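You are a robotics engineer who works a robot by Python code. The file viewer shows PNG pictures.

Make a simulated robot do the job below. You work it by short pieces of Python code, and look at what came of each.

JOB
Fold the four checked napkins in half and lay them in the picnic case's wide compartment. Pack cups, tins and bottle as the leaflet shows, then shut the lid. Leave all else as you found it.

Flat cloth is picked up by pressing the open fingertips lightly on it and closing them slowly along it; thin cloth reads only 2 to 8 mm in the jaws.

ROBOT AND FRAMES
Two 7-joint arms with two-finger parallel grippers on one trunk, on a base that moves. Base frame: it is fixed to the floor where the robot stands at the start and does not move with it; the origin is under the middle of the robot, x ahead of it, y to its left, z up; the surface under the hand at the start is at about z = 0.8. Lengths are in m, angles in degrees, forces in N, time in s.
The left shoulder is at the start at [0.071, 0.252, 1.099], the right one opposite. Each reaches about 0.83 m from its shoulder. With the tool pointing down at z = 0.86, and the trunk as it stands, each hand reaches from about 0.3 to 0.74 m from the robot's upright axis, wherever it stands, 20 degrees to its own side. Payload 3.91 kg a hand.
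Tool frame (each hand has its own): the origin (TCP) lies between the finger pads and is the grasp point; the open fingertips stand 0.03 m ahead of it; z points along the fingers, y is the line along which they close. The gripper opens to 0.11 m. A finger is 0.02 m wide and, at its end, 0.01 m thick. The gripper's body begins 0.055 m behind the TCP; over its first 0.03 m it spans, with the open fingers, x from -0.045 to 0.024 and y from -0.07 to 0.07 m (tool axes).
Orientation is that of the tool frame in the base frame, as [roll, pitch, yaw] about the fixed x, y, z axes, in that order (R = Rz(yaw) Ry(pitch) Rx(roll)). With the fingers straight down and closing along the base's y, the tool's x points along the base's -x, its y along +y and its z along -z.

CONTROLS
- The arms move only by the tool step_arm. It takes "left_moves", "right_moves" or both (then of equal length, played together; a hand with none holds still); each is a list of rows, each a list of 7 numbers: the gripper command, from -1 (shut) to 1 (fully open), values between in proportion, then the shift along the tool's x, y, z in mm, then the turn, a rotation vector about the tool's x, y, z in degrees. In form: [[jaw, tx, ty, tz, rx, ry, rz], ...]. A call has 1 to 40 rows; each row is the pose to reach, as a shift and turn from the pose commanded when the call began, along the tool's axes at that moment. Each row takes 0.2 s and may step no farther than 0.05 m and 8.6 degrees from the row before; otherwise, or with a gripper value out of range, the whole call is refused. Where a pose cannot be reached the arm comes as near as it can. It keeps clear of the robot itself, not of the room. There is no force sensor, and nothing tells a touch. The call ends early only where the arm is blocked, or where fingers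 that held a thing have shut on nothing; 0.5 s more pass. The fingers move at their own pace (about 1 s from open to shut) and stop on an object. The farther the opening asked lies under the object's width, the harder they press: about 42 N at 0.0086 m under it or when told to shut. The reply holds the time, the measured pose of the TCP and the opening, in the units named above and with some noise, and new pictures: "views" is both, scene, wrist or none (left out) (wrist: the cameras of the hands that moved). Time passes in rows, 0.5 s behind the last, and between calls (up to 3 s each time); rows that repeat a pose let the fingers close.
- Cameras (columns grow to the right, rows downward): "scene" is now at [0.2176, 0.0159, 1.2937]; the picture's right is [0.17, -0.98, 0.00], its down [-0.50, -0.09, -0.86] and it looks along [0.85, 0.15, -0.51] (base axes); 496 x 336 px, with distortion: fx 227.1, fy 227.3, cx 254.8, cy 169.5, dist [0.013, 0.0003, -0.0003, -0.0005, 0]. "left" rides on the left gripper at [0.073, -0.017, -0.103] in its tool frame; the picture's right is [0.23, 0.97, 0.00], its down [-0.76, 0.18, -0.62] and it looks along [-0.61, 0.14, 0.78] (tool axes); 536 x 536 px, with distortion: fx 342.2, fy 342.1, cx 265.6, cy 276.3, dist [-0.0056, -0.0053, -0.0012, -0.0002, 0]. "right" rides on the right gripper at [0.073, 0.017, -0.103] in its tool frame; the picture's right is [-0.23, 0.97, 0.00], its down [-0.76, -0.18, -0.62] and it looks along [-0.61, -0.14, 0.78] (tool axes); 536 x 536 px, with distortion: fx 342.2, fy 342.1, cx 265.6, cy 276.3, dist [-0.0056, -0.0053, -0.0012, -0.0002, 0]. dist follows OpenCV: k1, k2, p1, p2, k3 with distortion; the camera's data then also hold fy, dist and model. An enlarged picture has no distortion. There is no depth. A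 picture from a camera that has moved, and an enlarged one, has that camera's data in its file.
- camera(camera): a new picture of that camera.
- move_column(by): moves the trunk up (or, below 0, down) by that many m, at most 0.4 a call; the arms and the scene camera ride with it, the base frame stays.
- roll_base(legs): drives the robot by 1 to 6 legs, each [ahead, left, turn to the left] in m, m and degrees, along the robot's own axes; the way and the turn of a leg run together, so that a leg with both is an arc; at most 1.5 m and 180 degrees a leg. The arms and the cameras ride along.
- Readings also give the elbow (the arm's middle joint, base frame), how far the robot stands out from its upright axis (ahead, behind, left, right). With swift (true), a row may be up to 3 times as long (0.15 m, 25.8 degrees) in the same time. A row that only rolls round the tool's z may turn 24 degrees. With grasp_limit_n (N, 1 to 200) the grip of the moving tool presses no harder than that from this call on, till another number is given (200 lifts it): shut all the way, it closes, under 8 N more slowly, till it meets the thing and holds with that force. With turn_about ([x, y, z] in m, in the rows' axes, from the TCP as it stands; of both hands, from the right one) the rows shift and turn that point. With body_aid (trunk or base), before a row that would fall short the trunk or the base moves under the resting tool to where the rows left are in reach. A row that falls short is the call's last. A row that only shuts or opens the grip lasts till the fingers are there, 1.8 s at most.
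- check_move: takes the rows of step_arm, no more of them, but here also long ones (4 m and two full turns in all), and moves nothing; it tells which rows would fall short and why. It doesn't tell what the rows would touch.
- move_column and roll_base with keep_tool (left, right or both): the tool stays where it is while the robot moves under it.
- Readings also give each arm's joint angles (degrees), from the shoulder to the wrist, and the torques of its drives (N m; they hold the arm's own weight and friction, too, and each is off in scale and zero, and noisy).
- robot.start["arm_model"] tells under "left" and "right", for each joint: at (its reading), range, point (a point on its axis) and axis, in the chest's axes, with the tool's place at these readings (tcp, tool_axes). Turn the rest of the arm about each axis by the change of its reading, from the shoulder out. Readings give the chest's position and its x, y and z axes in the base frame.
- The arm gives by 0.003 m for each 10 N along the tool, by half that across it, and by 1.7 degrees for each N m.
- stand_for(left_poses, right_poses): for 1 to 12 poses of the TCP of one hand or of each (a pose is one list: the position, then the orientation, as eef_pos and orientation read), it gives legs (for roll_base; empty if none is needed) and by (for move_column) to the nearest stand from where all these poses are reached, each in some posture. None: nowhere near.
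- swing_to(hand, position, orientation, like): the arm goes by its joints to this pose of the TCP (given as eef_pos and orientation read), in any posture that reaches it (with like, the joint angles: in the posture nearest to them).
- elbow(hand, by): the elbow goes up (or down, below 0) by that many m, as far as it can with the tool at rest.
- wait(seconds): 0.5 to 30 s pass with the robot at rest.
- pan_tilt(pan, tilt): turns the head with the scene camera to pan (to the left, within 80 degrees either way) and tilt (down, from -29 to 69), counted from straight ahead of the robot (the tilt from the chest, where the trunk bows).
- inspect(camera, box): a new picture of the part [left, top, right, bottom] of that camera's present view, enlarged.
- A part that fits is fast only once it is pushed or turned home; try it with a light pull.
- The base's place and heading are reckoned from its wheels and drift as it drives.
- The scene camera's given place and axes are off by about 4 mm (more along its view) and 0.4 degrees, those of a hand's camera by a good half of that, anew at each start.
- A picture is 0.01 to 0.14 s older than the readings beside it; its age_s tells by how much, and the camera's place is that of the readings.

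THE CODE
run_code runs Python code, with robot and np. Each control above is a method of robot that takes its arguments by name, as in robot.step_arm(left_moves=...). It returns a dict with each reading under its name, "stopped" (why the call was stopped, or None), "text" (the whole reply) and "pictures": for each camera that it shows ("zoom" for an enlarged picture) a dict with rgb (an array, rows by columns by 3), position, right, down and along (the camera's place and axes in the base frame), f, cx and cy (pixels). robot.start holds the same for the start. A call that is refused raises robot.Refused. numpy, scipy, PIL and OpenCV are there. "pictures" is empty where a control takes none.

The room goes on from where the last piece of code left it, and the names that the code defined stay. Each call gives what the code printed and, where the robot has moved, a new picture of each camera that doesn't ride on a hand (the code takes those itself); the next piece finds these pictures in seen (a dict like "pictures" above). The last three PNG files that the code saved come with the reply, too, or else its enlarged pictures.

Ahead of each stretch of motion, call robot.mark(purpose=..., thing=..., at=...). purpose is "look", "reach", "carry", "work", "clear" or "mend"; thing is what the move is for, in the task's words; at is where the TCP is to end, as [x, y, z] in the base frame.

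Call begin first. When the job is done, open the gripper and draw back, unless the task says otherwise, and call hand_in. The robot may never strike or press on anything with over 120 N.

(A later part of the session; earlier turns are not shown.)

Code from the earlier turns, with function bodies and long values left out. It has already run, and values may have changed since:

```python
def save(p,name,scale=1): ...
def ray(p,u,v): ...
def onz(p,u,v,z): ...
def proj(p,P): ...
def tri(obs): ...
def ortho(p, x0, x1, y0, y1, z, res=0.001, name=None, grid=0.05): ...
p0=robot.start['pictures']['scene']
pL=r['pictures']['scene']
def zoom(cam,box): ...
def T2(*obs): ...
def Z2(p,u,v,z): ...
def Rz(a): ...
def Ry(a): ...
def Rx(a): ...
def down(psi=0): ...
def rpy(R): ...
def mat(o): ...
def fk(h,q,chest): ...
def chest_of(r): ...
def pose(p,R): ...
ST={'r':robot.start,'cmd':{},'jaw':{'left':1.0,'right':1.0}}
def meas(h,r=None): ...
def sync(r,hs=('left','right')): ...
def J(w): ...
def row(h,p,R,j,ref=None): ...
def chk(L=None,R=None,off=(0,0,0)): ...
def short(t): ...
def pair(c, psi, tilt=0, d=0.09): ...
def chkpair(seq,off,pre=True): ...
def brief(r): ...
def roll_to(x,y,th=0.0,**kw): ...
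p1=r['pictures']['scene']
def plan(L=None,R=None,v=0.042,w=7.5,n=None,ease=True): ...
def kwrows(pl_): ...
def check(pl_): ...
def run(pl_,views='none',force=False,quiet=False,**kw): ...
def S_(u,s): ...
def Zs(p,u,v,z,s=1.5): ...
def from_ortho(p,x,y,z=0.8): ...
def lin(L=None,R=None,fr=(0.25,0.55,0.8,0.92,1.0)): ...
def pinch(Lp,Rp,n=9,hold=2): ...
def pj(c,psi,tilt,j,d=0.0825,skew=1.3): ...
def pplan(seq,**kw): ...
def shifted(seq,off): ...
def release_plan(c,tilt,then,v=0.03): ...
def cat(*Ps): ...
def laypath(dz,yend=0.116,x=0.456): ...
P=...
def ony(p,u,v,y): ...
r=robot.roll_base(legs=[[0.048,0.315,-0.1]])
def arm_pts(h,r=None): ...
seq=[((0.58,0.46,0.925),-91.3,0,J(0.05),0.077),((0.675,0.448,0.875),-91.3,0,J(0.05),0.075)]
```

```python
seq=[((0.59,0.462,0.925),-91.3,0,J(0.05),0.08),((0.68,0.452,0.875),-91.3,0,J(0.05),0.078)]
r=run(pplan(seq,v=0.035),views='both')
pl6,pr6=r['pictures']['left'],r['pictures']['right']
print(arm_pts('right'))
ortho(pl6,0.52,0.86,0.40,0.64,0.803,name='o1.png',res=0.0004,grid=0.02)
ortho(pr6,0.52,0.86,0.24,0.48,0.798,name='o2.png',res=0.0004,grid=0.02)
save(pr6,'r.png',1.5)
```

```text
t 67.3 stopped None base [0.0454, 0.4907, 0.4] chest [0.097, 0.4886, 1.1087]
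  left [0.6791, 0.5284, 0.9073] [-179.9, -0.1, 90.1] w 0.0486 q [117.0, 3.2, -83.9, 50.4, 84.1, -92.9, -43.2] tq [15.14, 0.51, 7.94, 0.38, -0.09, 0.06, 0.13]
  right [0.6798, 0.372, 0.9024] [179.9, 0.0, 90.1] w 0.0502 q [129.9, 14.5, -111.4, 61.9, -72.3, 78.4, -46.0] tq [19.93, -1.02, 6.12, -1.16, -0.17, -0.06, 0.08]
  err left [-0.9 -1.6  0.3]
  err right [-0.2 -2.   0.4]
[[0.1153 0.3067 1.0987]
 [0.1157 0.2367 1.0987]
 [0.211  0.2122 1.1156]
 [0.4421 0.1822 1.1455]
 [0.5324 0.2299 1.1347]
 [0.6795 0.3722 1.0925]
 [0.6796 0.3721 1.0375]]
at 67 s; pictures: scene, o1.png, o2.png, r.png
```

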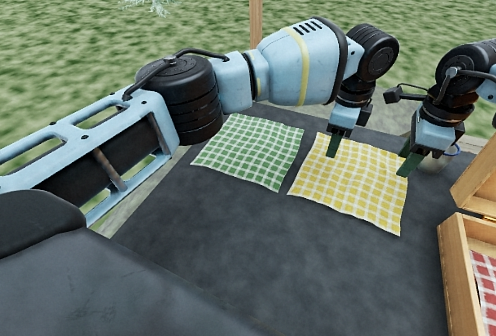

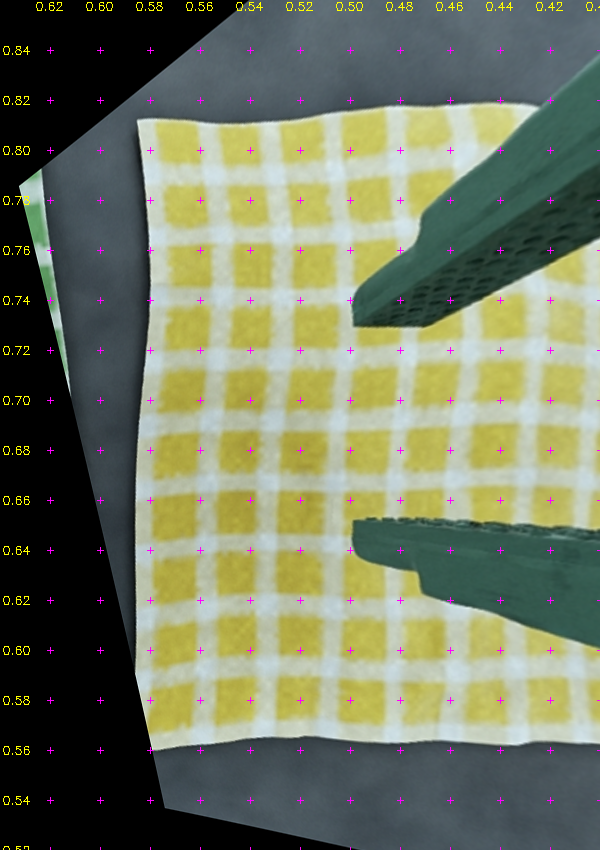

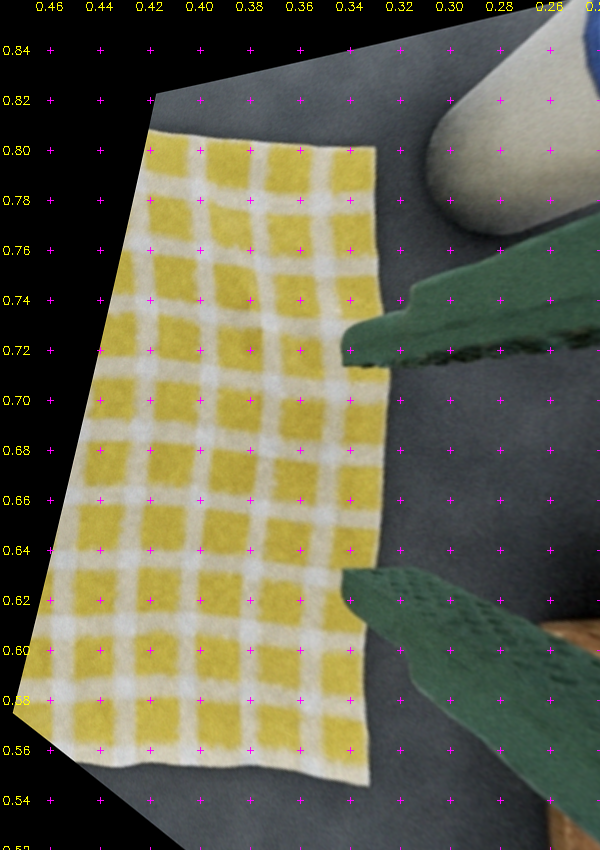

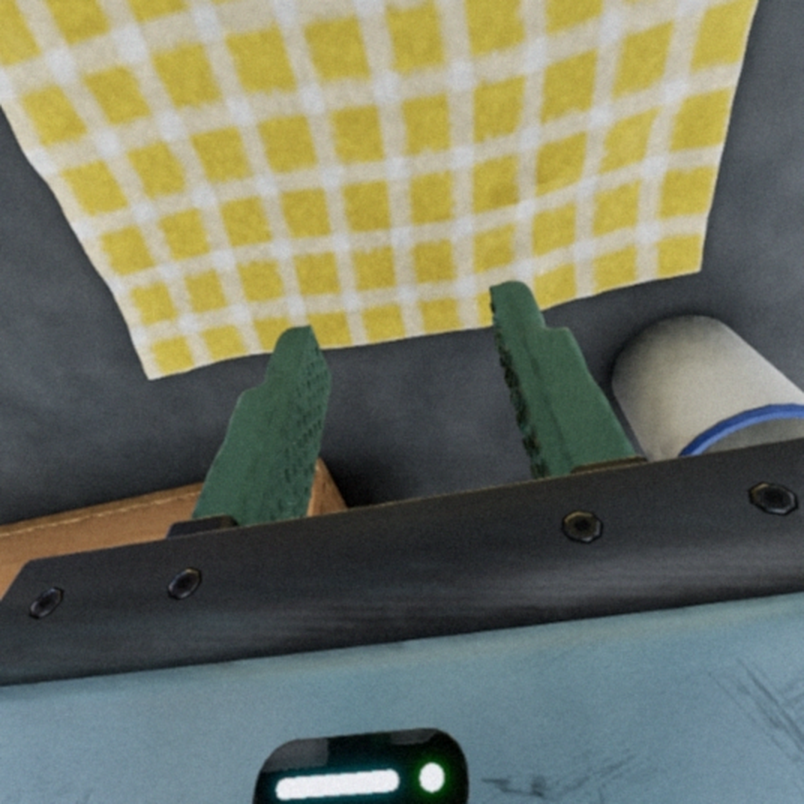

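```python
Lp=((0.688,0.538,0.830),down(-91)); Rp=((0.679,0.377,0.826),down(-91))
P1=lin(L=Lp+(J(0.05),),R=Rp+(J(0.05),),fr=(0.2,0.55,0.8,0.93,1.0,1.0))
r=run(P1)
robot.mark(purpose='work',thing='yellow napkin: pinch on its middle line to fold it',at=list(Lp[0]))
e=[(meas(h)[0]-ST['cmd'][h][0])[2] for h in('left','right')]
if min(e)>0.0008:
    adj=[max(0,x-0.0025) for x in e]
    Lp=(np.array(Lp[0])+[0,0,adj[0]],Lp[1]); Rp=(np.array(Rp[0])+[0,0,adj[1]],Rp[1])
    r=run(pinch(Lp,Rp),views='wrist')
    save(r['pictures']['left'],'l.png',1.2);save(r['pictures']['right'],'r.png',1.2)
```

```text
t 68.9 stopped None base [0.0454, 0.4907, 0.4] chest [0.0969, 0.4885, 1.108]
  left [0.6872, 0.5364, 0.8324] [-179.9, -0.2, 89.2] w 0.0486 q [111.5, 1.7, -87.9, 44.8, 82.7, -85.6, -47.9] tq [13.22, -0.4, 6.04, 0.61, 0.07, 0.23, 0.1]
  right [0.6788, 0.3758, 0.8265] [179.9, 0.0, 88.9] w 0.0502 q [122.8, 12.9, -113.1, 59.6, -75.8, 72.2, -44.6] tq [20.88, -1.13, 5.43, -1.62, 0.09, 0.21, 0.14]
  err left [-0.8 -1.6  2.4]
  err right [-0.2 -1.2  0.5]
at 69 s; pictures: scene
```

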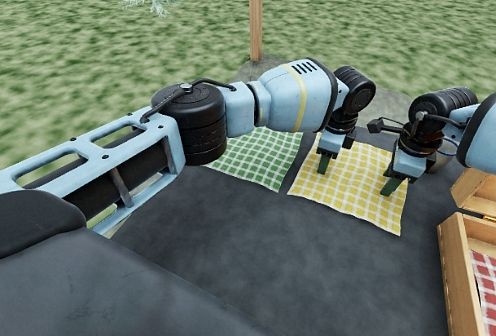

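```python
Rp=((0.679,0.377,0.824),down(-91))
pre={'left':[(np.array(Lp[0]),Lp[1],J(0.05))]*2,'right':[(np.array(Rp[0]),Rp[1],J(0.05))]*2}
r=run(cat(pre,pinch(Lp,Rp)),views='wrist')
save(r['pictures']['left'],'l.png',1.2);save(r['pictures']['right'],'r.png',1.2)
```

```text
t 78.1 stopped None base [0.0454, 0.4907, 0.4] chest [0.0968, 0.4885, 1.108]
  left [0.6871, 0.5357, 0.8323] [179.7, -0.1, 88.9] w 0.0019 q [111.5, 1.9, -87.8, 45.4, 82.4, -85.4, -47.8] tq [13.33, -0.35, 5.91, 0.15, 0.03, -0.03, 0.1]
  right [0.6782, 0.3758, 0.8253] [-179.8, -0.1, 88.9] w 0.0 q [122.5, 12.9, -113.0, 59.3, -75.6, 72.4, -45.0] tq [18.86, 0.12, 5.12, -0.58, -0.09, 0.05, 0.06]
  err left [-0.9 -2.3  2.3]
  err right [-0.8 -1.2  1.3]
at 78 s; pictures: scene, l.png, r.png
```

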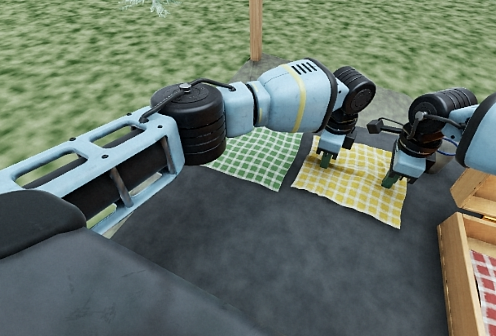

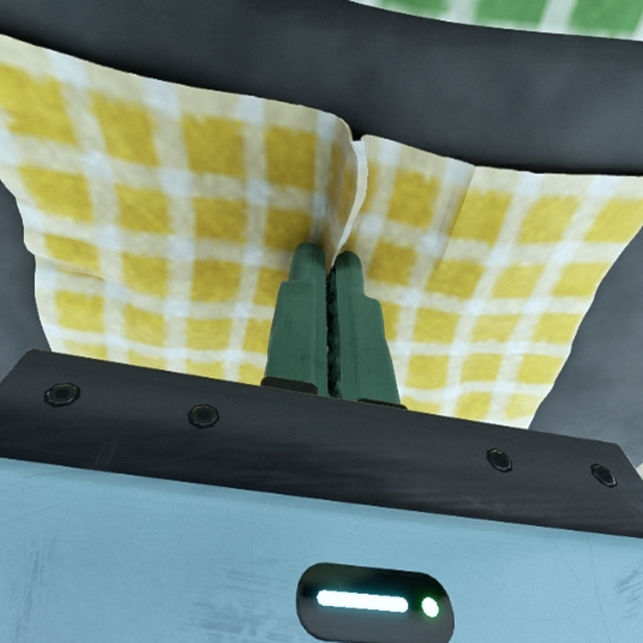

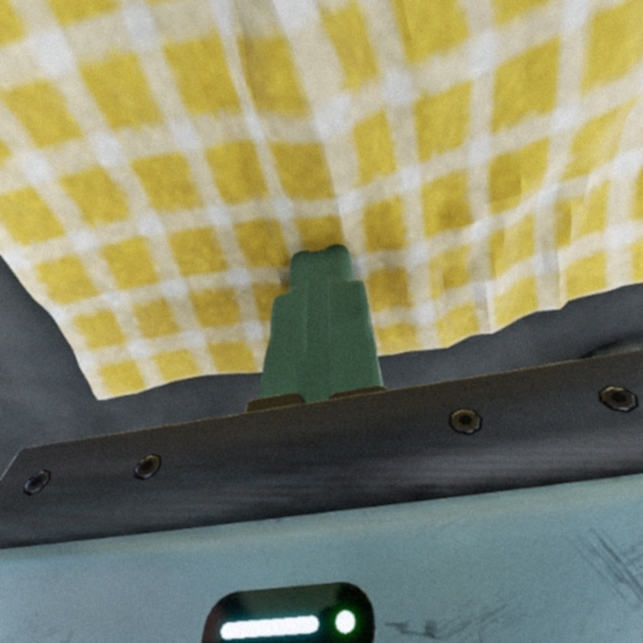

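```python
robot.mark(purpose='mend',thing='yellow napkin: right hand pinches anew',at=[0.679,0.377,0.823])
R_=down(-91)
P={'right':[(np.array([0.679,0.377,z]),R_,j) for z,j in((0.834,-1),(0.85,-1),(0.865,-0.6),(0.872,-0.3),(0.875,J(0.055)))]}
r=run(P,views='wrist')
pr7=r['pictures']['right']; save(pr7,'r.png',1.5)
ortho(pr7,0.52,0.86,0.24,0.48,0.798,name='o2.png',res=0.0004,grid=0.02)
save(zoom('scene',[280,130,430,240]),'z.png',2)
```

```text
t 80.3 stopped None base [0.0454, 0.4907, 0.4] chest [0.0969, 0.4885, 1.1084]
  left [0.6872, 0.5357, 0.8323] [179.8, -0.1, 88.9] w 0.0019 q [111.4, 1.9, -87.8, 45.3, 82.4, -85.4, -47.8] tq [12.92, -0.51, 5.97, 0.38, 0.04, 0.08, 0.09]
  right [0.6791, 0.3759, 0.8749] [180.0, -0.2, 88.9] w 0.0547 q [127.6, 13.7, -112.6, 61.3, -72.8, 75.7, -44.6] tq [20.42, -0.23, 5.26, -1.23, -0.09, 0.1, 0.16]
  err right [ 0.1 -1.1 -0.1]
at 80 s; pictures: scene, r.png, o2.png, z.png
```

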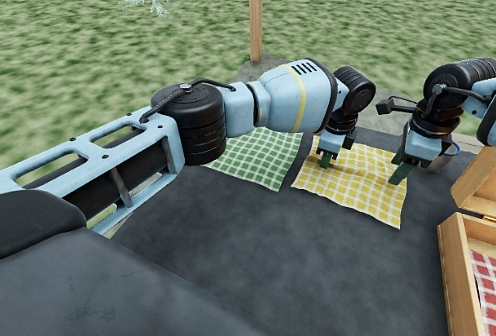

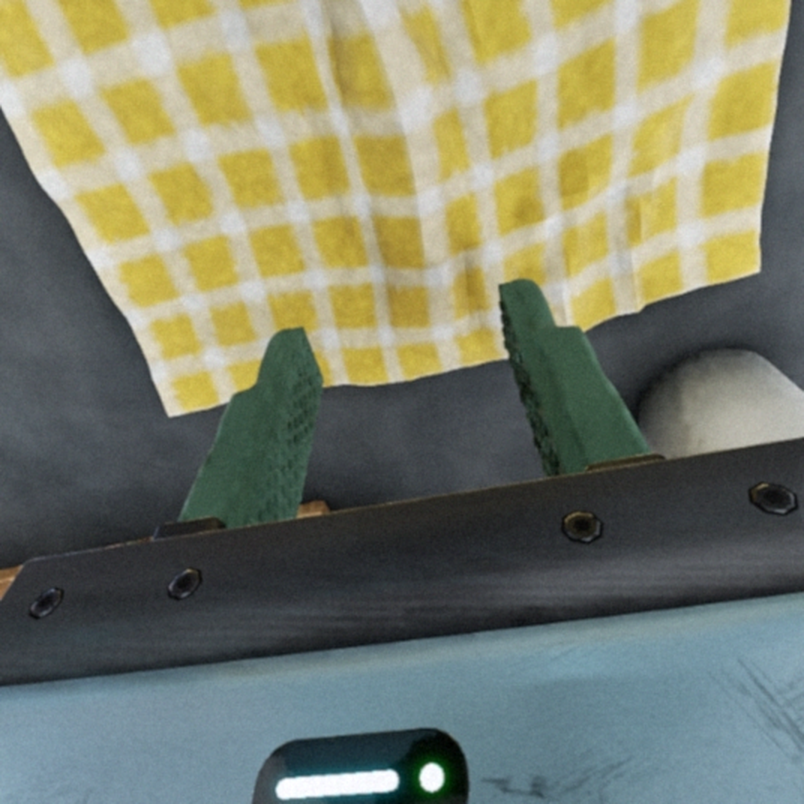

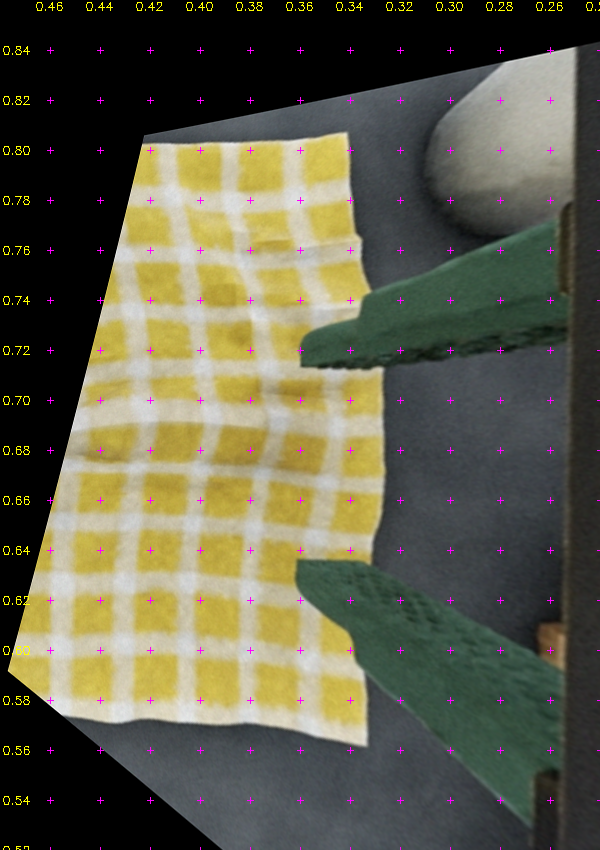

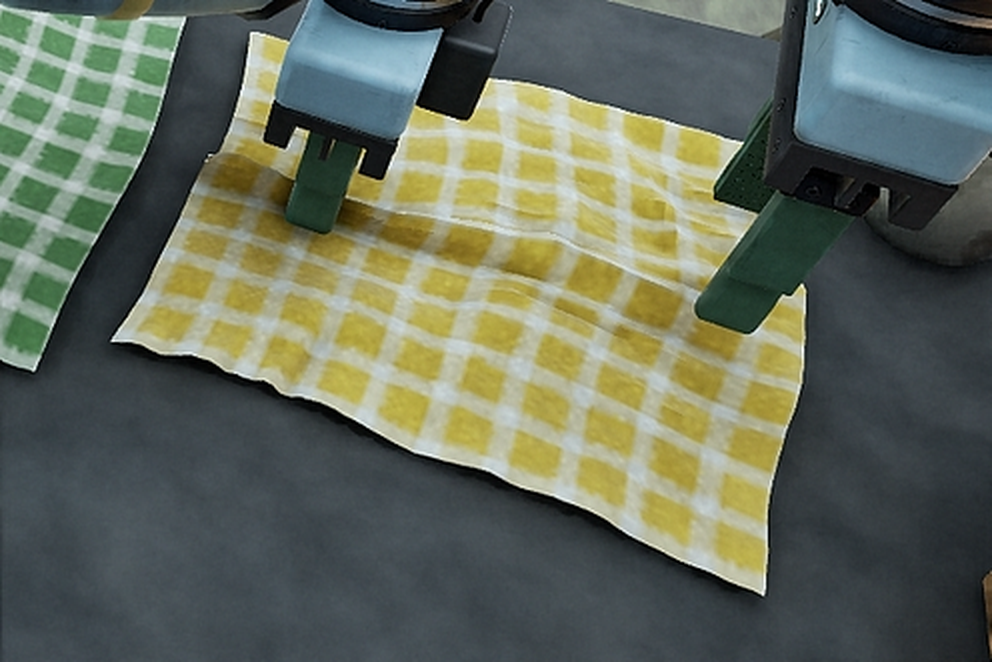

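```python
Rp=((0.687,0.378,0.8215),down(-91))
r=run(lin(R=Rp+(J(0.055),),fr=(0.3,0.65,0.87,0.97,1.0,1.0)))
def pinch1(h,a,n=9,hold=2):
    j0=ST['jaw'][h]; return {h:[(np.array(a[0],float),a[1],j0+(-1-j0)*min(1,(i+1)/n)) for i in range(n+hold)]}
if (meas('right')[0]-ST['cmd']['right'][0])[2]>0.002:
    r=run(pinch1('right',Rp),views='wrist'); save(r['pictures']['right'],'r.png',1.2)
    z=zoom('scene',[280,130,430,240]); save(z,'z.png',2)
    ortho(z,0.52,0.86,0.28,0.64,0.803,name='o2.png',res=0.0005,grid=0.02)
```

```text
t 81.6 stopped None base [0.0454, 0.4907, 0.4] chest [0.0965, 0.4885, 1.1085]
  left [0.687, 0.5357, 0.8323] [179.7, -0.1, 88.9] w 0.0019 q [111.4, 1.9, -87.8, 45.3, 82.3, -85.3, -47.8] tq [13.42, -0.33, 6.14, 0.49, 0.18, -0.14, 0.09]
  right [0.6868, 0.3771, 0.8252] [-179.8, -0.2, 88.9] w 0.0547 q [121.9, 11.1, -113.2, 55.3, -74.5, 72.7, -47.3] tq [17.12, -0.91, 4.33, -1.08, -0.07, -0.07, 0.07]
  err right [-0.2 -0.9  3.7]
t 85.8 stopped None base [0.0454, 0.4907, 0.4] chest [0.0962, 0.4889, 1.1085]
  left [0.687, 0.5358, 0.8323] [179.8, -0.1, 88.9] w 0.0019 q [111.4, 1.8, -87.8, 45.1, 82.4, -85.3, -48.0] tq [13.65, -0.22, 5.99, 0.41, -0.17, 0.01, 0.11]
  right [0.6872, 0.3776, 0.8251] [-180.0, 0.0, 89.0] w 0.0019 q [122.0, 11.0, -113.2, 55.3, -74.8, 72.6, -47.2] tq [16.87, -0.12, 3.66, -0.94, -0.23, 0.05, 0.14]
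  err right [ 0.2 -0.4  3.6]
at 86 s; pictures: scene, r.png, z.png, o2.png
```

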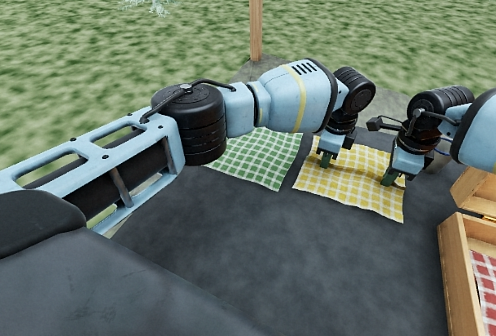

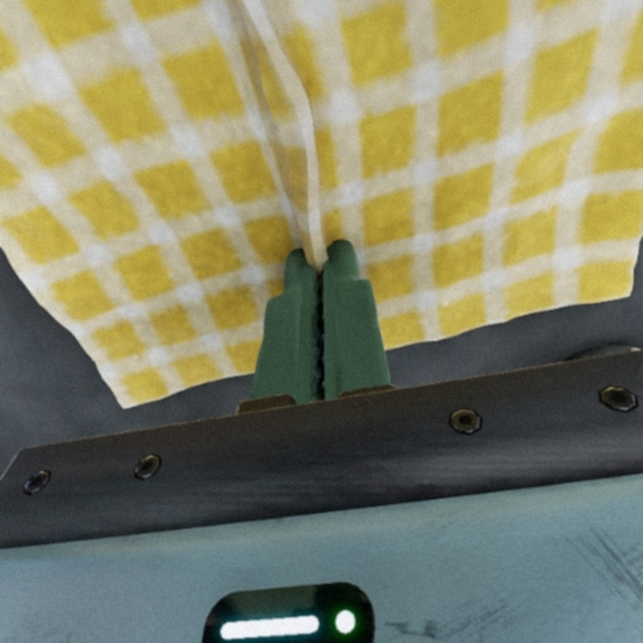

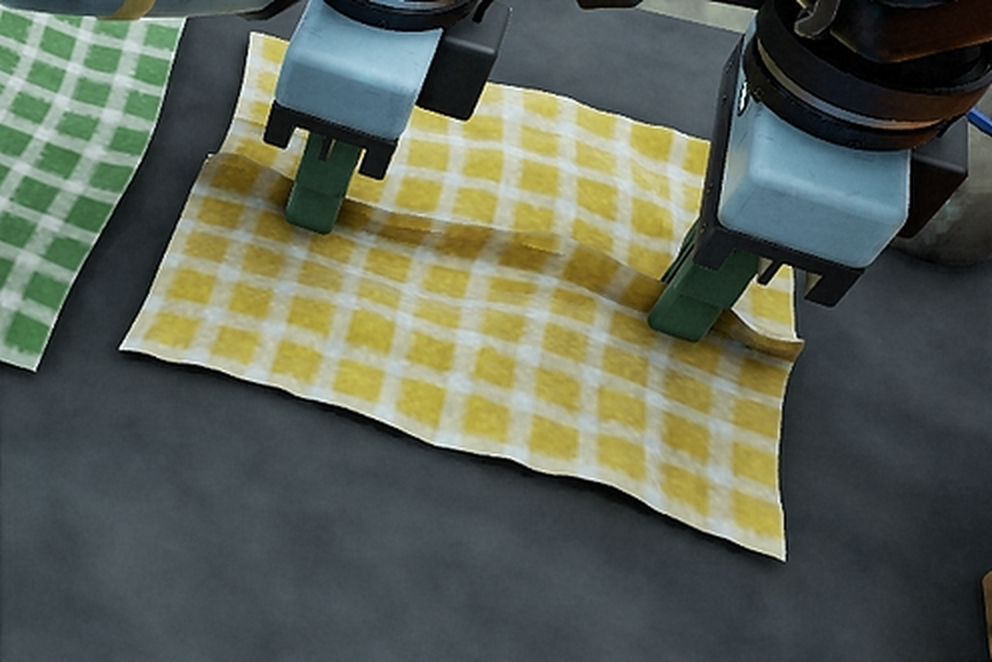

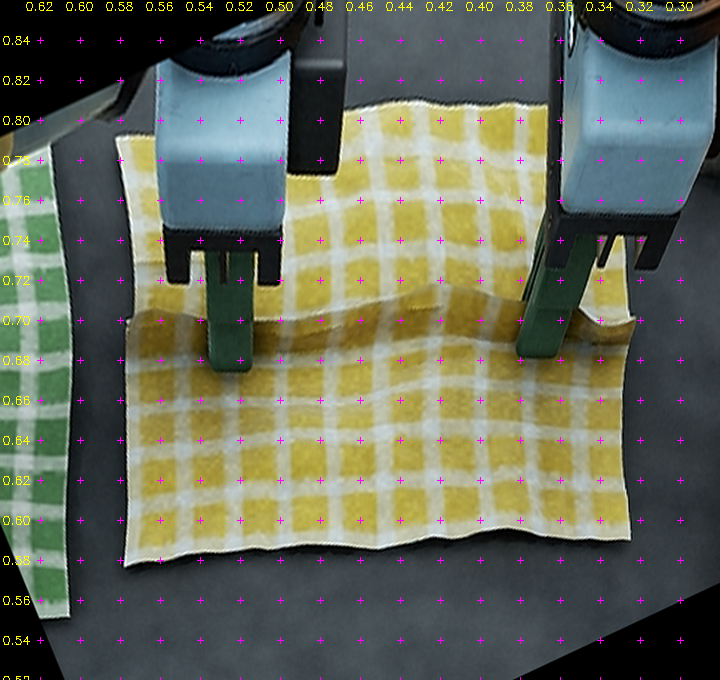

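```python
robot.mark(purpose='work',thing='yellow napkin: lift by the middle line so it folds in half',at=[0.42,0.546,1.017])
d=0.080
seq=[((0.686,0.458,0.87),-91.3,0,-1,d),((0.67,0.465,0.95),-90,0,-1,d),((0.58,0.50,0.985),-60,0,-1,d),((0.502,0.546,0.985),0,0,-1,d)]
r=run(pplan(seq,v=0.028),views='wrist')
save(r['pictures']['left'],'l.png',1.2)
assert r['left_width']>0.001 and r['right_width']>0.001
robot.mark(purpose='carry',thing='yellow napkin',at=[0.376,0.105,0.86])
r=roll_to(0.0,0.18)
pl3=robot.camera(camera='left')['pictures']['left']; pr3=robot.camera(camera='right')['pictures']['right']
ortho(pl3,0.24,0.66,0.0,0.36,0.86,name='o1.png',res=0.0006,grid=0.02)
ortho(pr3,0.40,0.70,0.0,0.36,0.86,name='o2.png',res=0.0006,grid=0.02)
```

```text
t 90.6 stopped None base [0.0454, 0.4907, 0.4] chest [0.0972, 0.4887, 1.1081]
  left [0.4243, 0.5426, 1.018] [179.9, 0.5, -178.3] w 0.0019 q [132.9, 23.7, -83.2, 117.6, 105.7, -95.1, 96.7] tq [9.74, -0.77, 10.17, 0.52, 2.54, 0.35, 0.15]
  right [0.5778, 0.5478, 1.0112] [179.8, -0.7, -178.1] w 0.0015 q [136.8, -1.2, -97.1, 66.6, -70.9, 90.2, -114.8] tq [19.02, 3.8, 5.5, -3.56, -1.91, -1.03, 0.05]
  err left [ 2.2794 -1.585   1.    ]
  err right [-4.1794 -0.015  -0.8   ]
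t 94.0 stopped None base [-0.0022, 0.1842, -0.2] chest [0.0527, 0.1814, 1.1082]
  left [0.3797, 0.2336, 1.0173] [180.0, 0.5, -178.6] w 0.0019 q [132.9, 23.8, -83.3, 117.7, 105.6, -95.0, 96.7] tq [9.54, -1.06, 10.29, 0.74, 2.72, 0.39, 0.12]
  right [0.5334, 0.2381, 1.0114] [179.8, -0.8, -178.4] w 0.0015 q [136.7, -1.3, -97.0, 66.5, -70.8, 90.2, -114.9] tq [19.2, 3.31, 5.49, -4.38, -2.03, -0.94, 0.02]
at 94 s; pictures: scene, l.png, o1.png, o2.png
```

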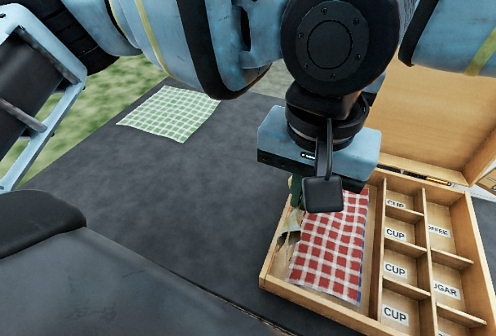

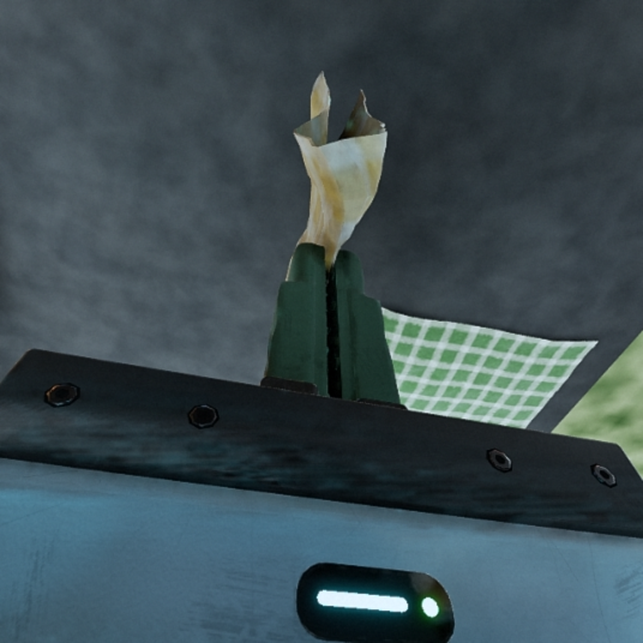

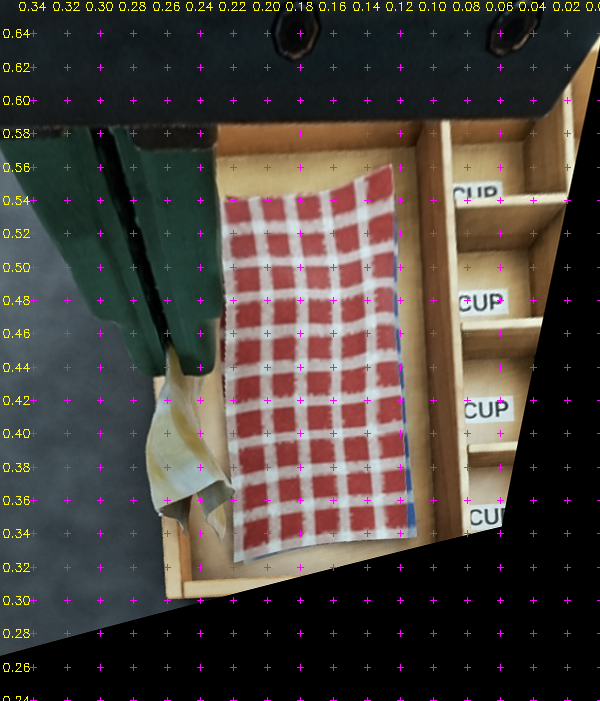

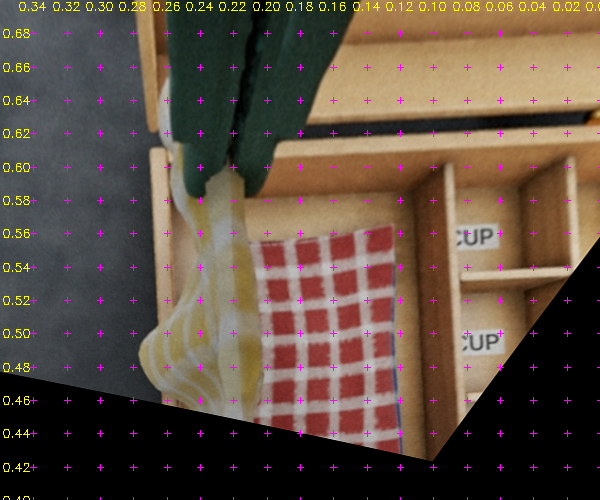

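```python
old_meas={'left':(np.array([0.4243,0.5426,1.018]),mat([179.9,0.5,-178.3])),'right':(np.array([0.5778,0.5478,1.0112]),mat([179.8,-0.7,-178.1]))}
oc=dict(zip(('left','right'),pj((0.502,0.546,0.985),0,0,-1,0.080)))
def carry_cmd(old_meas,old_cmd):
    for h in('left','right'):
        pm,Rm=meas(h); po,Ro=old_meas[h]; D=Rm@Ro.T
        ST['cmd'][h]=(pm+D@(old_cmd[h][0]-po),D@old_cmd[h][1])
carry_cmd(old_meas,oc)
def roll_to(x,y,th=0.0,**kw):
    bx,by,bt=ST['r']['robot x, y, heading']
    om={h:meas(h) for h in('left','right')}; oc=dict(ST['cmd'])
    d=Rz(-bt)@np.array([x-bx,y-by,0])
    r=robot.roll_base(legs=[[float(d[0]),float(d[1]),float(th-bt)]],**kw); ST['r']=r; carry_cmd(om,oc); brief(r); return r
d=0.0755
r=run(pplan([((0.459,0.236,0.955),0,0,-1,d)],v=0.012),views='both')
save(r['pictures']['left'],'l.png',1.3);save(r['pictures']['right'],'r.png',1.3)
save(zoom('scene',[230,150,410,320]),'z.png',2)
```

```text
t 96.9 stopped None base [-0.0022, 0.1839, -0.2] chest [0.0524, 0.1808, 1.1081]
  left [0.3856, 0.2321, 0.9881] [179.9, 0.5, -178.2] w 0.0019 q [129.9, 23.8, -85.7, 118.0, 101.6, -93.2, 96.8] tq [10.53, 0.4, 9.93, -1.38, -0.1, 0.06, 0.18]
  right [0.5294, 0.2368, 0.9813] [179.8, -0.8, -177.9] w 0.0015 q [134.3, -0.4, -98.2, 69.6, -72.8, 87.5, -113.6] tq [18.63, 1.11, 6.53, -1.26, 0.0, 0.09, 0.07]
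  err left [ 2.0806 -2.1871  1.1   ]
  err right [-5.0806 -0.9129 -0.7   ]
at 97 s; pictures: scene, l.png, r.png, z.png
```

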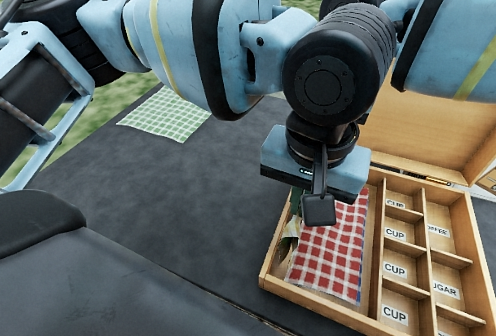

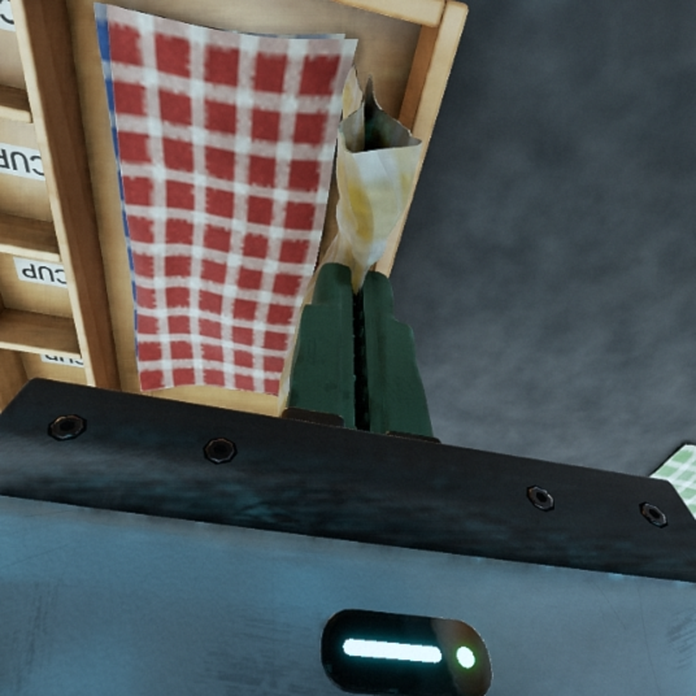

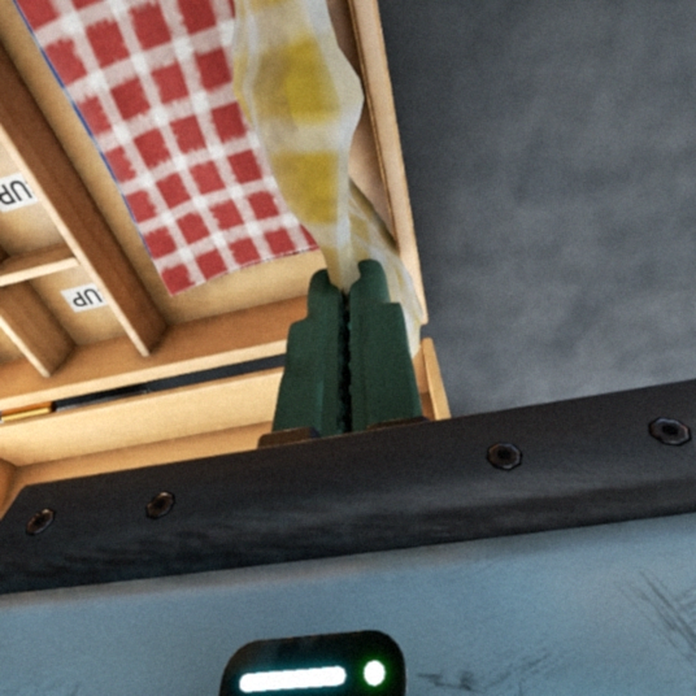

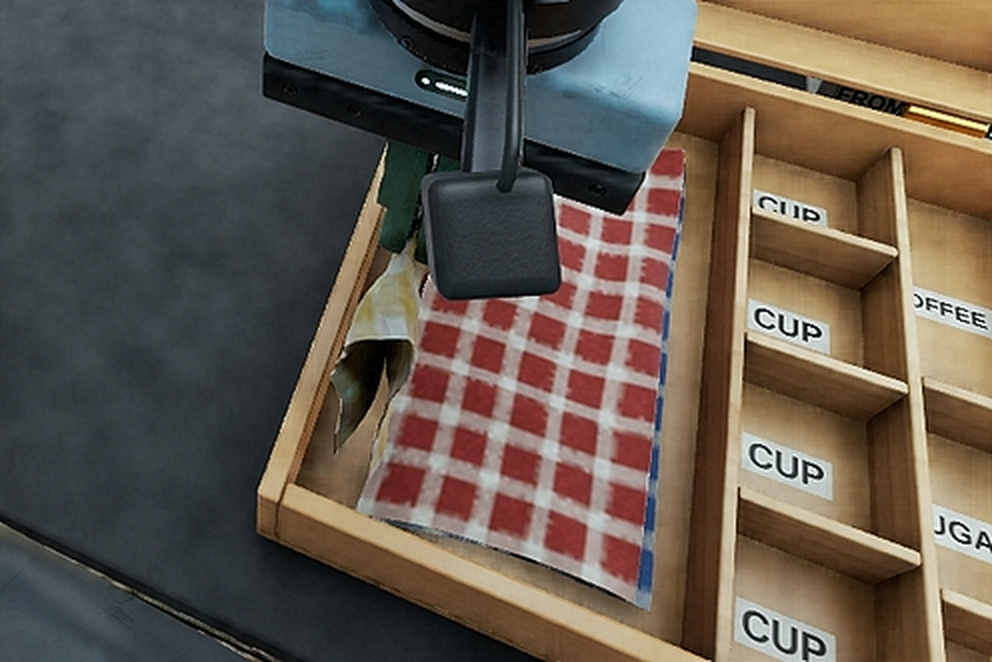

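```python
sync(ST['r'])
def roll_to(x,y,th=0.0,**kw):
    bx,by,bt=ST['r']['robot x, y, heading']
    d=Rz(-bt)@np.array([x-bx,y-by,0])
    r=robot.roll_base(legs=[[float(d[0]),float(d[1]),float(th-bt)]],**kw); sync(r); brief(r); return r
d=0.075
seq=[s+(d,) for s in laypath(0.010,yend=0.114,x=0.458)[1:]]
r=run(pplan(seq,v=0.016),views='wrist')
save(r['pictures']['left'],'l.png',1.3);save(r['pictures']['right'],'r.png',1.3)
save(zoom('scene',[230,150,410,320]),'z.png',2)
```

```text
t 100.6 stopped None base [-0.0022, 0.1839, -0.2] chest [0.0524, 0.1808, 1.109]
  left [0.3844, 0.0999, 0.8609] [155.1, 0.1, -178.7] w 0.0019 q [120.1, -14.2, -101.8, 81.6, 94.9, -103.0, 97.0] tq [10.35, -0.34, 10.85, 0.09, 1.01, -0.36, 0.16]
  right [0.5321, 0.1028, 0.8566] [154.9, -0.1, -178.8] w 0.0019 q [117.0, 33.3, -98.1, 94.4, -78.9, 59.3, -124.7] tq [17.59, -0.69, 7.21, -0.31, -0.38, -0.95, 0.02]
  err left [ 1.0931  0.2768 -0.2892]
  err right [-1.1683 -0.2263  0.4108]
at 101 s; pictures: scene, l.png, r.png, z.png
```

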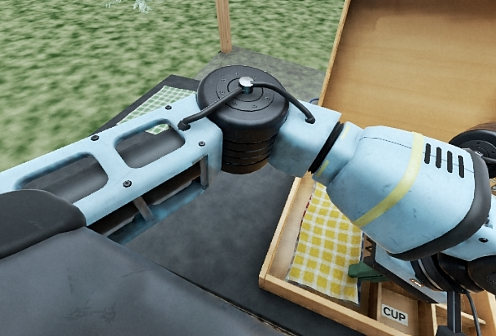

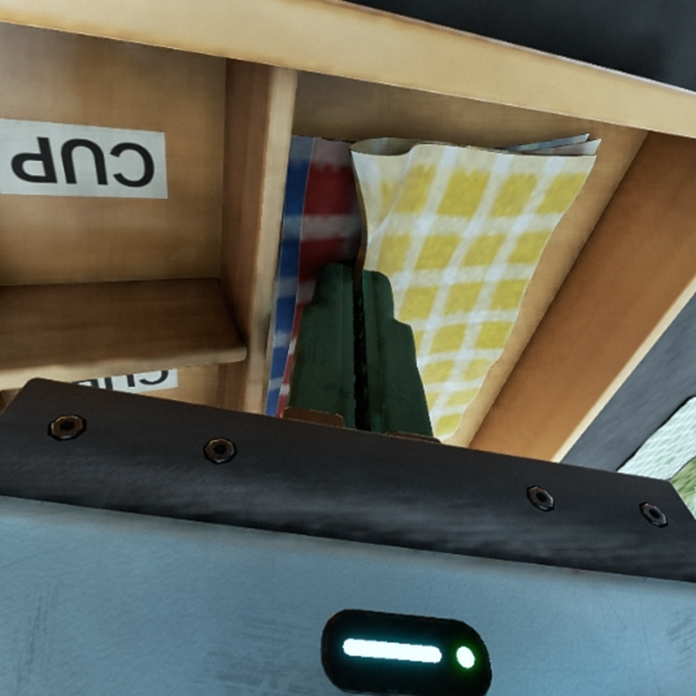

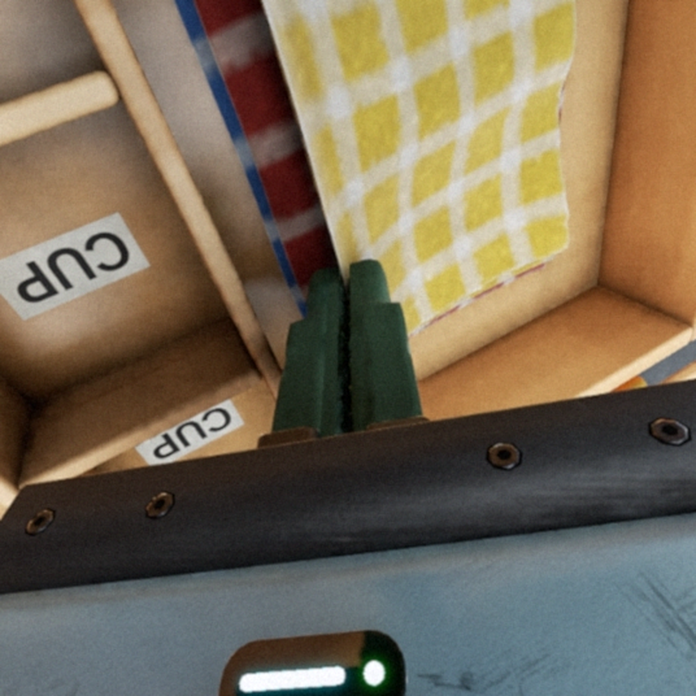

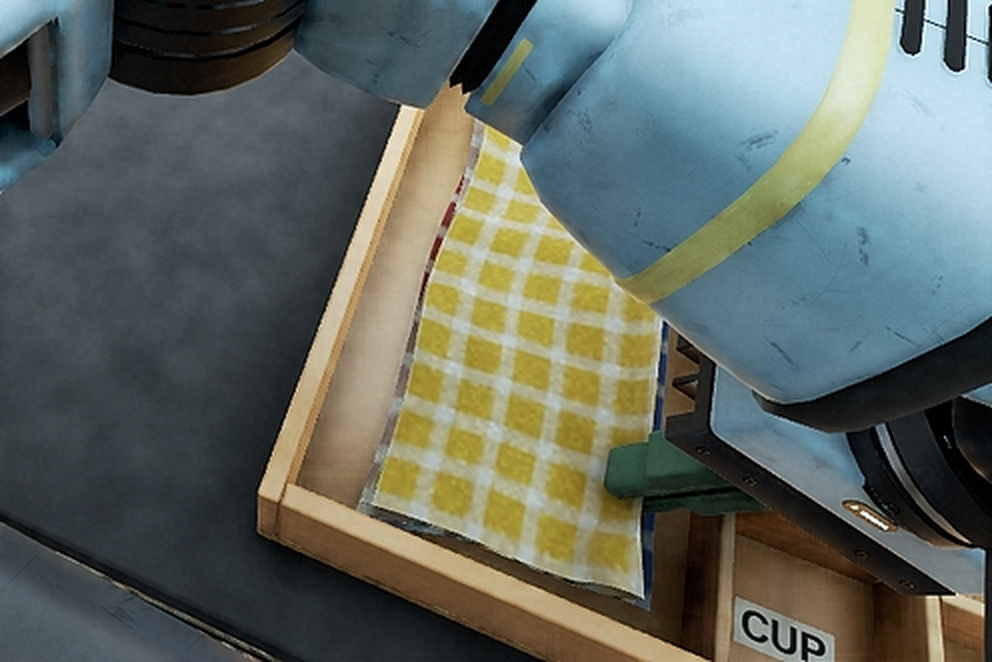

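```python
def release_plan(c,tilt,then,v=0.03,d=0.0825):
    c=np.array(c,float)
    a=pj(c,0,tilt,J(0.016),d); 
    first={'left':[a[0]]*3,'right':[a[1]]*3}
    keep=dict(ST['jaw']); ST['jaw']={'left':J(0.016),'right':J(0.016)}
    P=pplan([(c+[0,-0.004,0.03],0,tilt-5,J(0.016),d)]+then,v=v); ST['jaw']=keep
    return {h:first[h]+P[h] for h in P}
robot.mark(purpose='clear',thing='yellow napkin',at=[0.46,0.262,0.97])
P=release_plan((0.458,0.114,0.832),25,[((0.452,0.14,0.90),-3,10,J(0.03),0.078),((0.445,0.17,0.935),-35,0,J(0.04)),((0.46,0.18,0.94),-91.3,0,J(0.05))],v=0.036,d=0.075)
r=run(P,views='both')
save(r['pictures']['left'],'l.png',1.3);save(r['pictures']['right'],'r.png',1.3)
save(zoom('scene',[250,160,400,320]),'z.png',2)
```

```text
t 105.5 stopped None base [-0.0022, 0.1839, -0.2] chest [0.0524, 0.1807, 1.1092]
  left [0.4602, 0.2622, 0.972] [-179.8, -0.1, 89.9] w 0.0502 q [121.3, 26.7, -81.0, 106.6, 94.2, -99.1, -9.7] tq [11.9, 0.55, 10.61, -0.42, -0.03, 0.01, 0.12]
  right [0.4595, 0.0979, 0.9673] [179.9, -0.2, 89.9] w 0.0486 q [143.6, 25.4, -108.3, 107.2, -71.3, 76.8, -13.8] tq [15.72, -0.58, 6.65, -1.18, -0.09, -0.01, 0.13]
  err left [ 0.2 -0.3 -0. ]
  err right [-0.5  0.4  0.3]
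at 106 s; pictures: scene, l.png, r.png, z.png
```

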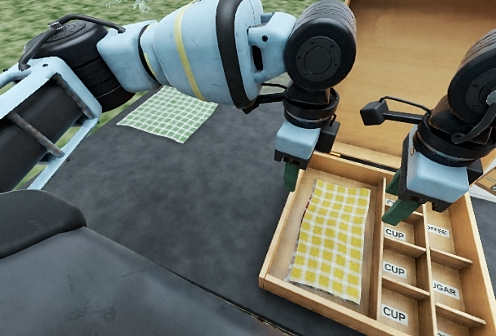

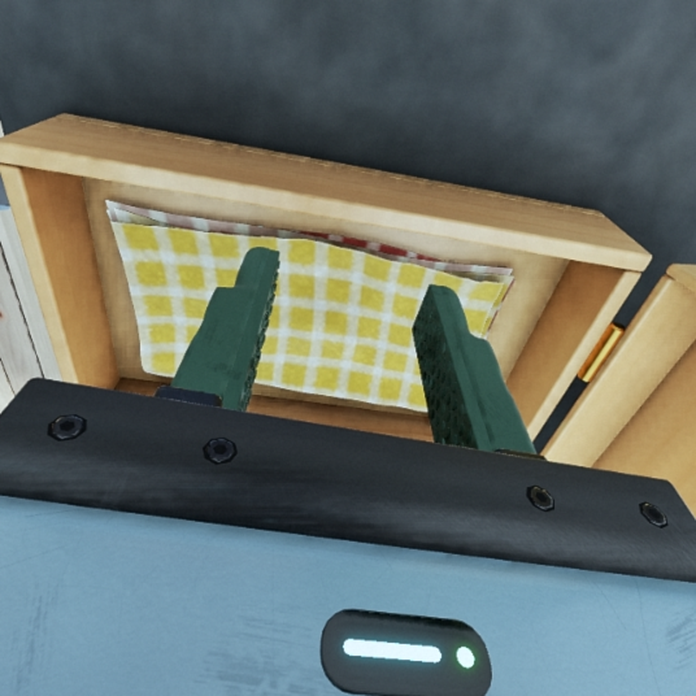

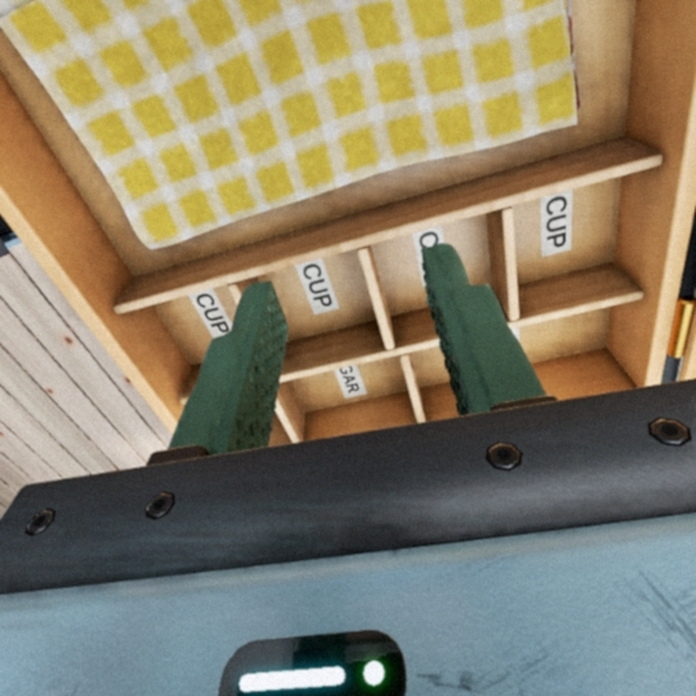

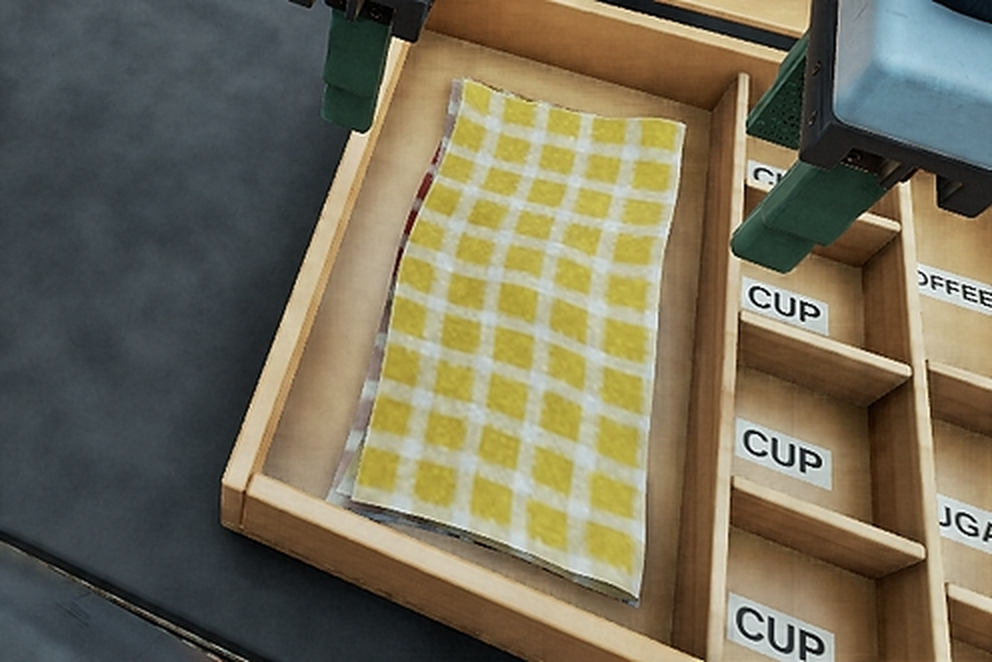

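```python
robot.mark(purpose='reach',thing='green napkin',at=[0.68,0.81,0.83])
r=roll_to(0.045,0.73)
seq=[((0.59,0.732,0.92),-91.3,0,J(0.05),0.082),((0.678,0.732,0.87),-91.3,0,J(0.05),0.082)]
r=run(pplan(seq,v=0.035),views='both')
pl6,pr6=r['pictures']['left'],r['pictures']['right']
ortho(pl6,0.52,0.86,0.68,0.92,0.803,name='o1.png',res=0.0004,grid=0.02)
ortho(pr6,0.52,0.86,0.52,0.76,0.797,name='o2.png',res=0.0004,grid=0.02)
```

```text
t 114.1 stopped stopped in leg 1: the robot was blocked (the scanner: something stands in the base's way); the commanded pose is now the measured one base [0.0304, 0.6085, 0.3] chest [0.0861, 0.6119, 1.1092]
  left [0.4938, 0.6957, 0.9719] [-179.8, -0.1, 90.3] w 0.0502 q [121.4, 26.7, -81.0, 106.5, 94.3, -99.1, -9.7] tq [12.3, 0.48, 10.86, -0.65, 0.01, -0.02, 0.1]
  right [0.4939, 0.5313, 0.9667] [179.9, -0.2, 90.2] w 0.0486 q [143.6, 25.4, -108.3, 107.1, -71.4, 76.8, -13.9] tq [15.63, -0.81, 6.32, -1.46, -0.08, 0.02, 0.14]
Traceback (most recent call last):
  File "code39", line 5, in <module>
    r=run(pplan(seq,v=0.035),views='both')
  File "code14", line 41, in run
    raise RuntimeError('NOT MOVED: '+c)
RuntimeError: NOT MOVED: right hand would fall short: row 10 (row 10: the arm would meet the robot's body; short by 0.009 m and 0.0 degrees; no clear posture reaches the last pose from here; it does with the base 0.071 m ahead and 0.071 to the left; it does with the tool turned by [11.0, -11.0, 0.0] degrees about the base axes)
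at 114 s; pictures: scene
```

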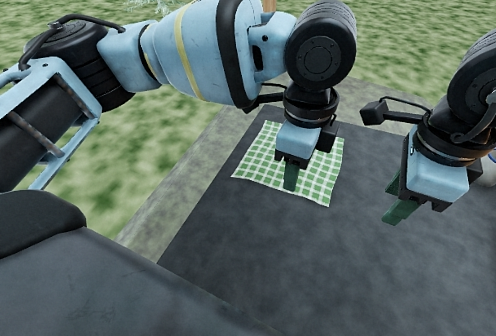

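```python
def check_from(P,stand):
    bx,by,bt=ST['r']['robot x, y, heading']
    D=Rz(bt-stand[2]); 
    Q={h:[(np.array([bx,by,0])+D@(p-np.array([stand[0],stand[1],0])),D@R,j) for p,R,j in x] for h,x in P.items()}
    return check(Q)
def wp(seq):
    W=[pj(*s) for s in seq]; return {'left':[w[0] for w in W],'right':[w[1] for w in W]}
seq=[((0.59,0.72,0.92),-91.3,0,J(0.05),0.078),((0.678,0.732,0.87),-91.3,0,J(0.05),0.078),((0.684,0.732,0.797),-91.3,0,J(0.05),0.078),((0.684,0.732,0.87),-91.3,0,J(0.05),0.078)]
for st in((0.03,0.6085,0.3),(0.0,0.66,0),(0.0,0.70,0),(0.0,0.73,0),(0.01,0.72,0),(0.02,0.72,0),(0.03,0.60,8),(0.03,0.60,12),(0.04,0.59,12),(0.05,0.58,14),(0.06,0.57,15)):
    print(st,check_from(wp(seq),st))
W=wp(seq); print(robot.stand_for(left_poses=[pose(p,R) for p,R,j in W['left']],right_poses=[pose(p,R) for p,R,j in W['right']])['text'])
```

```text
(0.03, 0.6085, 0.3) right hand would fall short: row 2, 3, 4 (row 2: the arm is stretched; short by 0.011 m and 0.0 degrees; no clear posture reaches the last pose from here; it does with the base 0.071 m ahead and 0.071 to the left; it does with the tool turned by [21.0, -21.0, 0.0] degrees about the base axes)
(0.0, 0.66, 0) right hand would fall short: row 2, 3, 4 (row 2: the arm would meet the robot's body; short by 0.013 m and 0.0 degrees; no clear posture reaches the last pose from here; it does with the base 0.1 m ahead and 0.0 to the left; it does with the tool turned by [21.0, -21.0, 0.0] degrees about the base axes)
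(0.0, 0.7, 0) right hand would fall short: row 3, 4 (row 3: the arm is stretched; short by 0.031 m and 0.0 degrees; the last pose is in reach with the trunk moved by -0.05 m)
(0.0, 0.73, 0) every row is in reach
(0.01, 0.72, 0) every row is in reach
(0.02, 0.72, 0) every row is in reach
(0.03, 0.6, 8) every row is in reach
(0.03, 0.6, 12) every row is in reach
(0.04, 0.59, 12) every row is in reach
(0.05, 0.58, 14) every row is in reach
(0.06, 0.57, 15) every row is in reach
legs: None
by: None
at 114 s; pictures: scene
```

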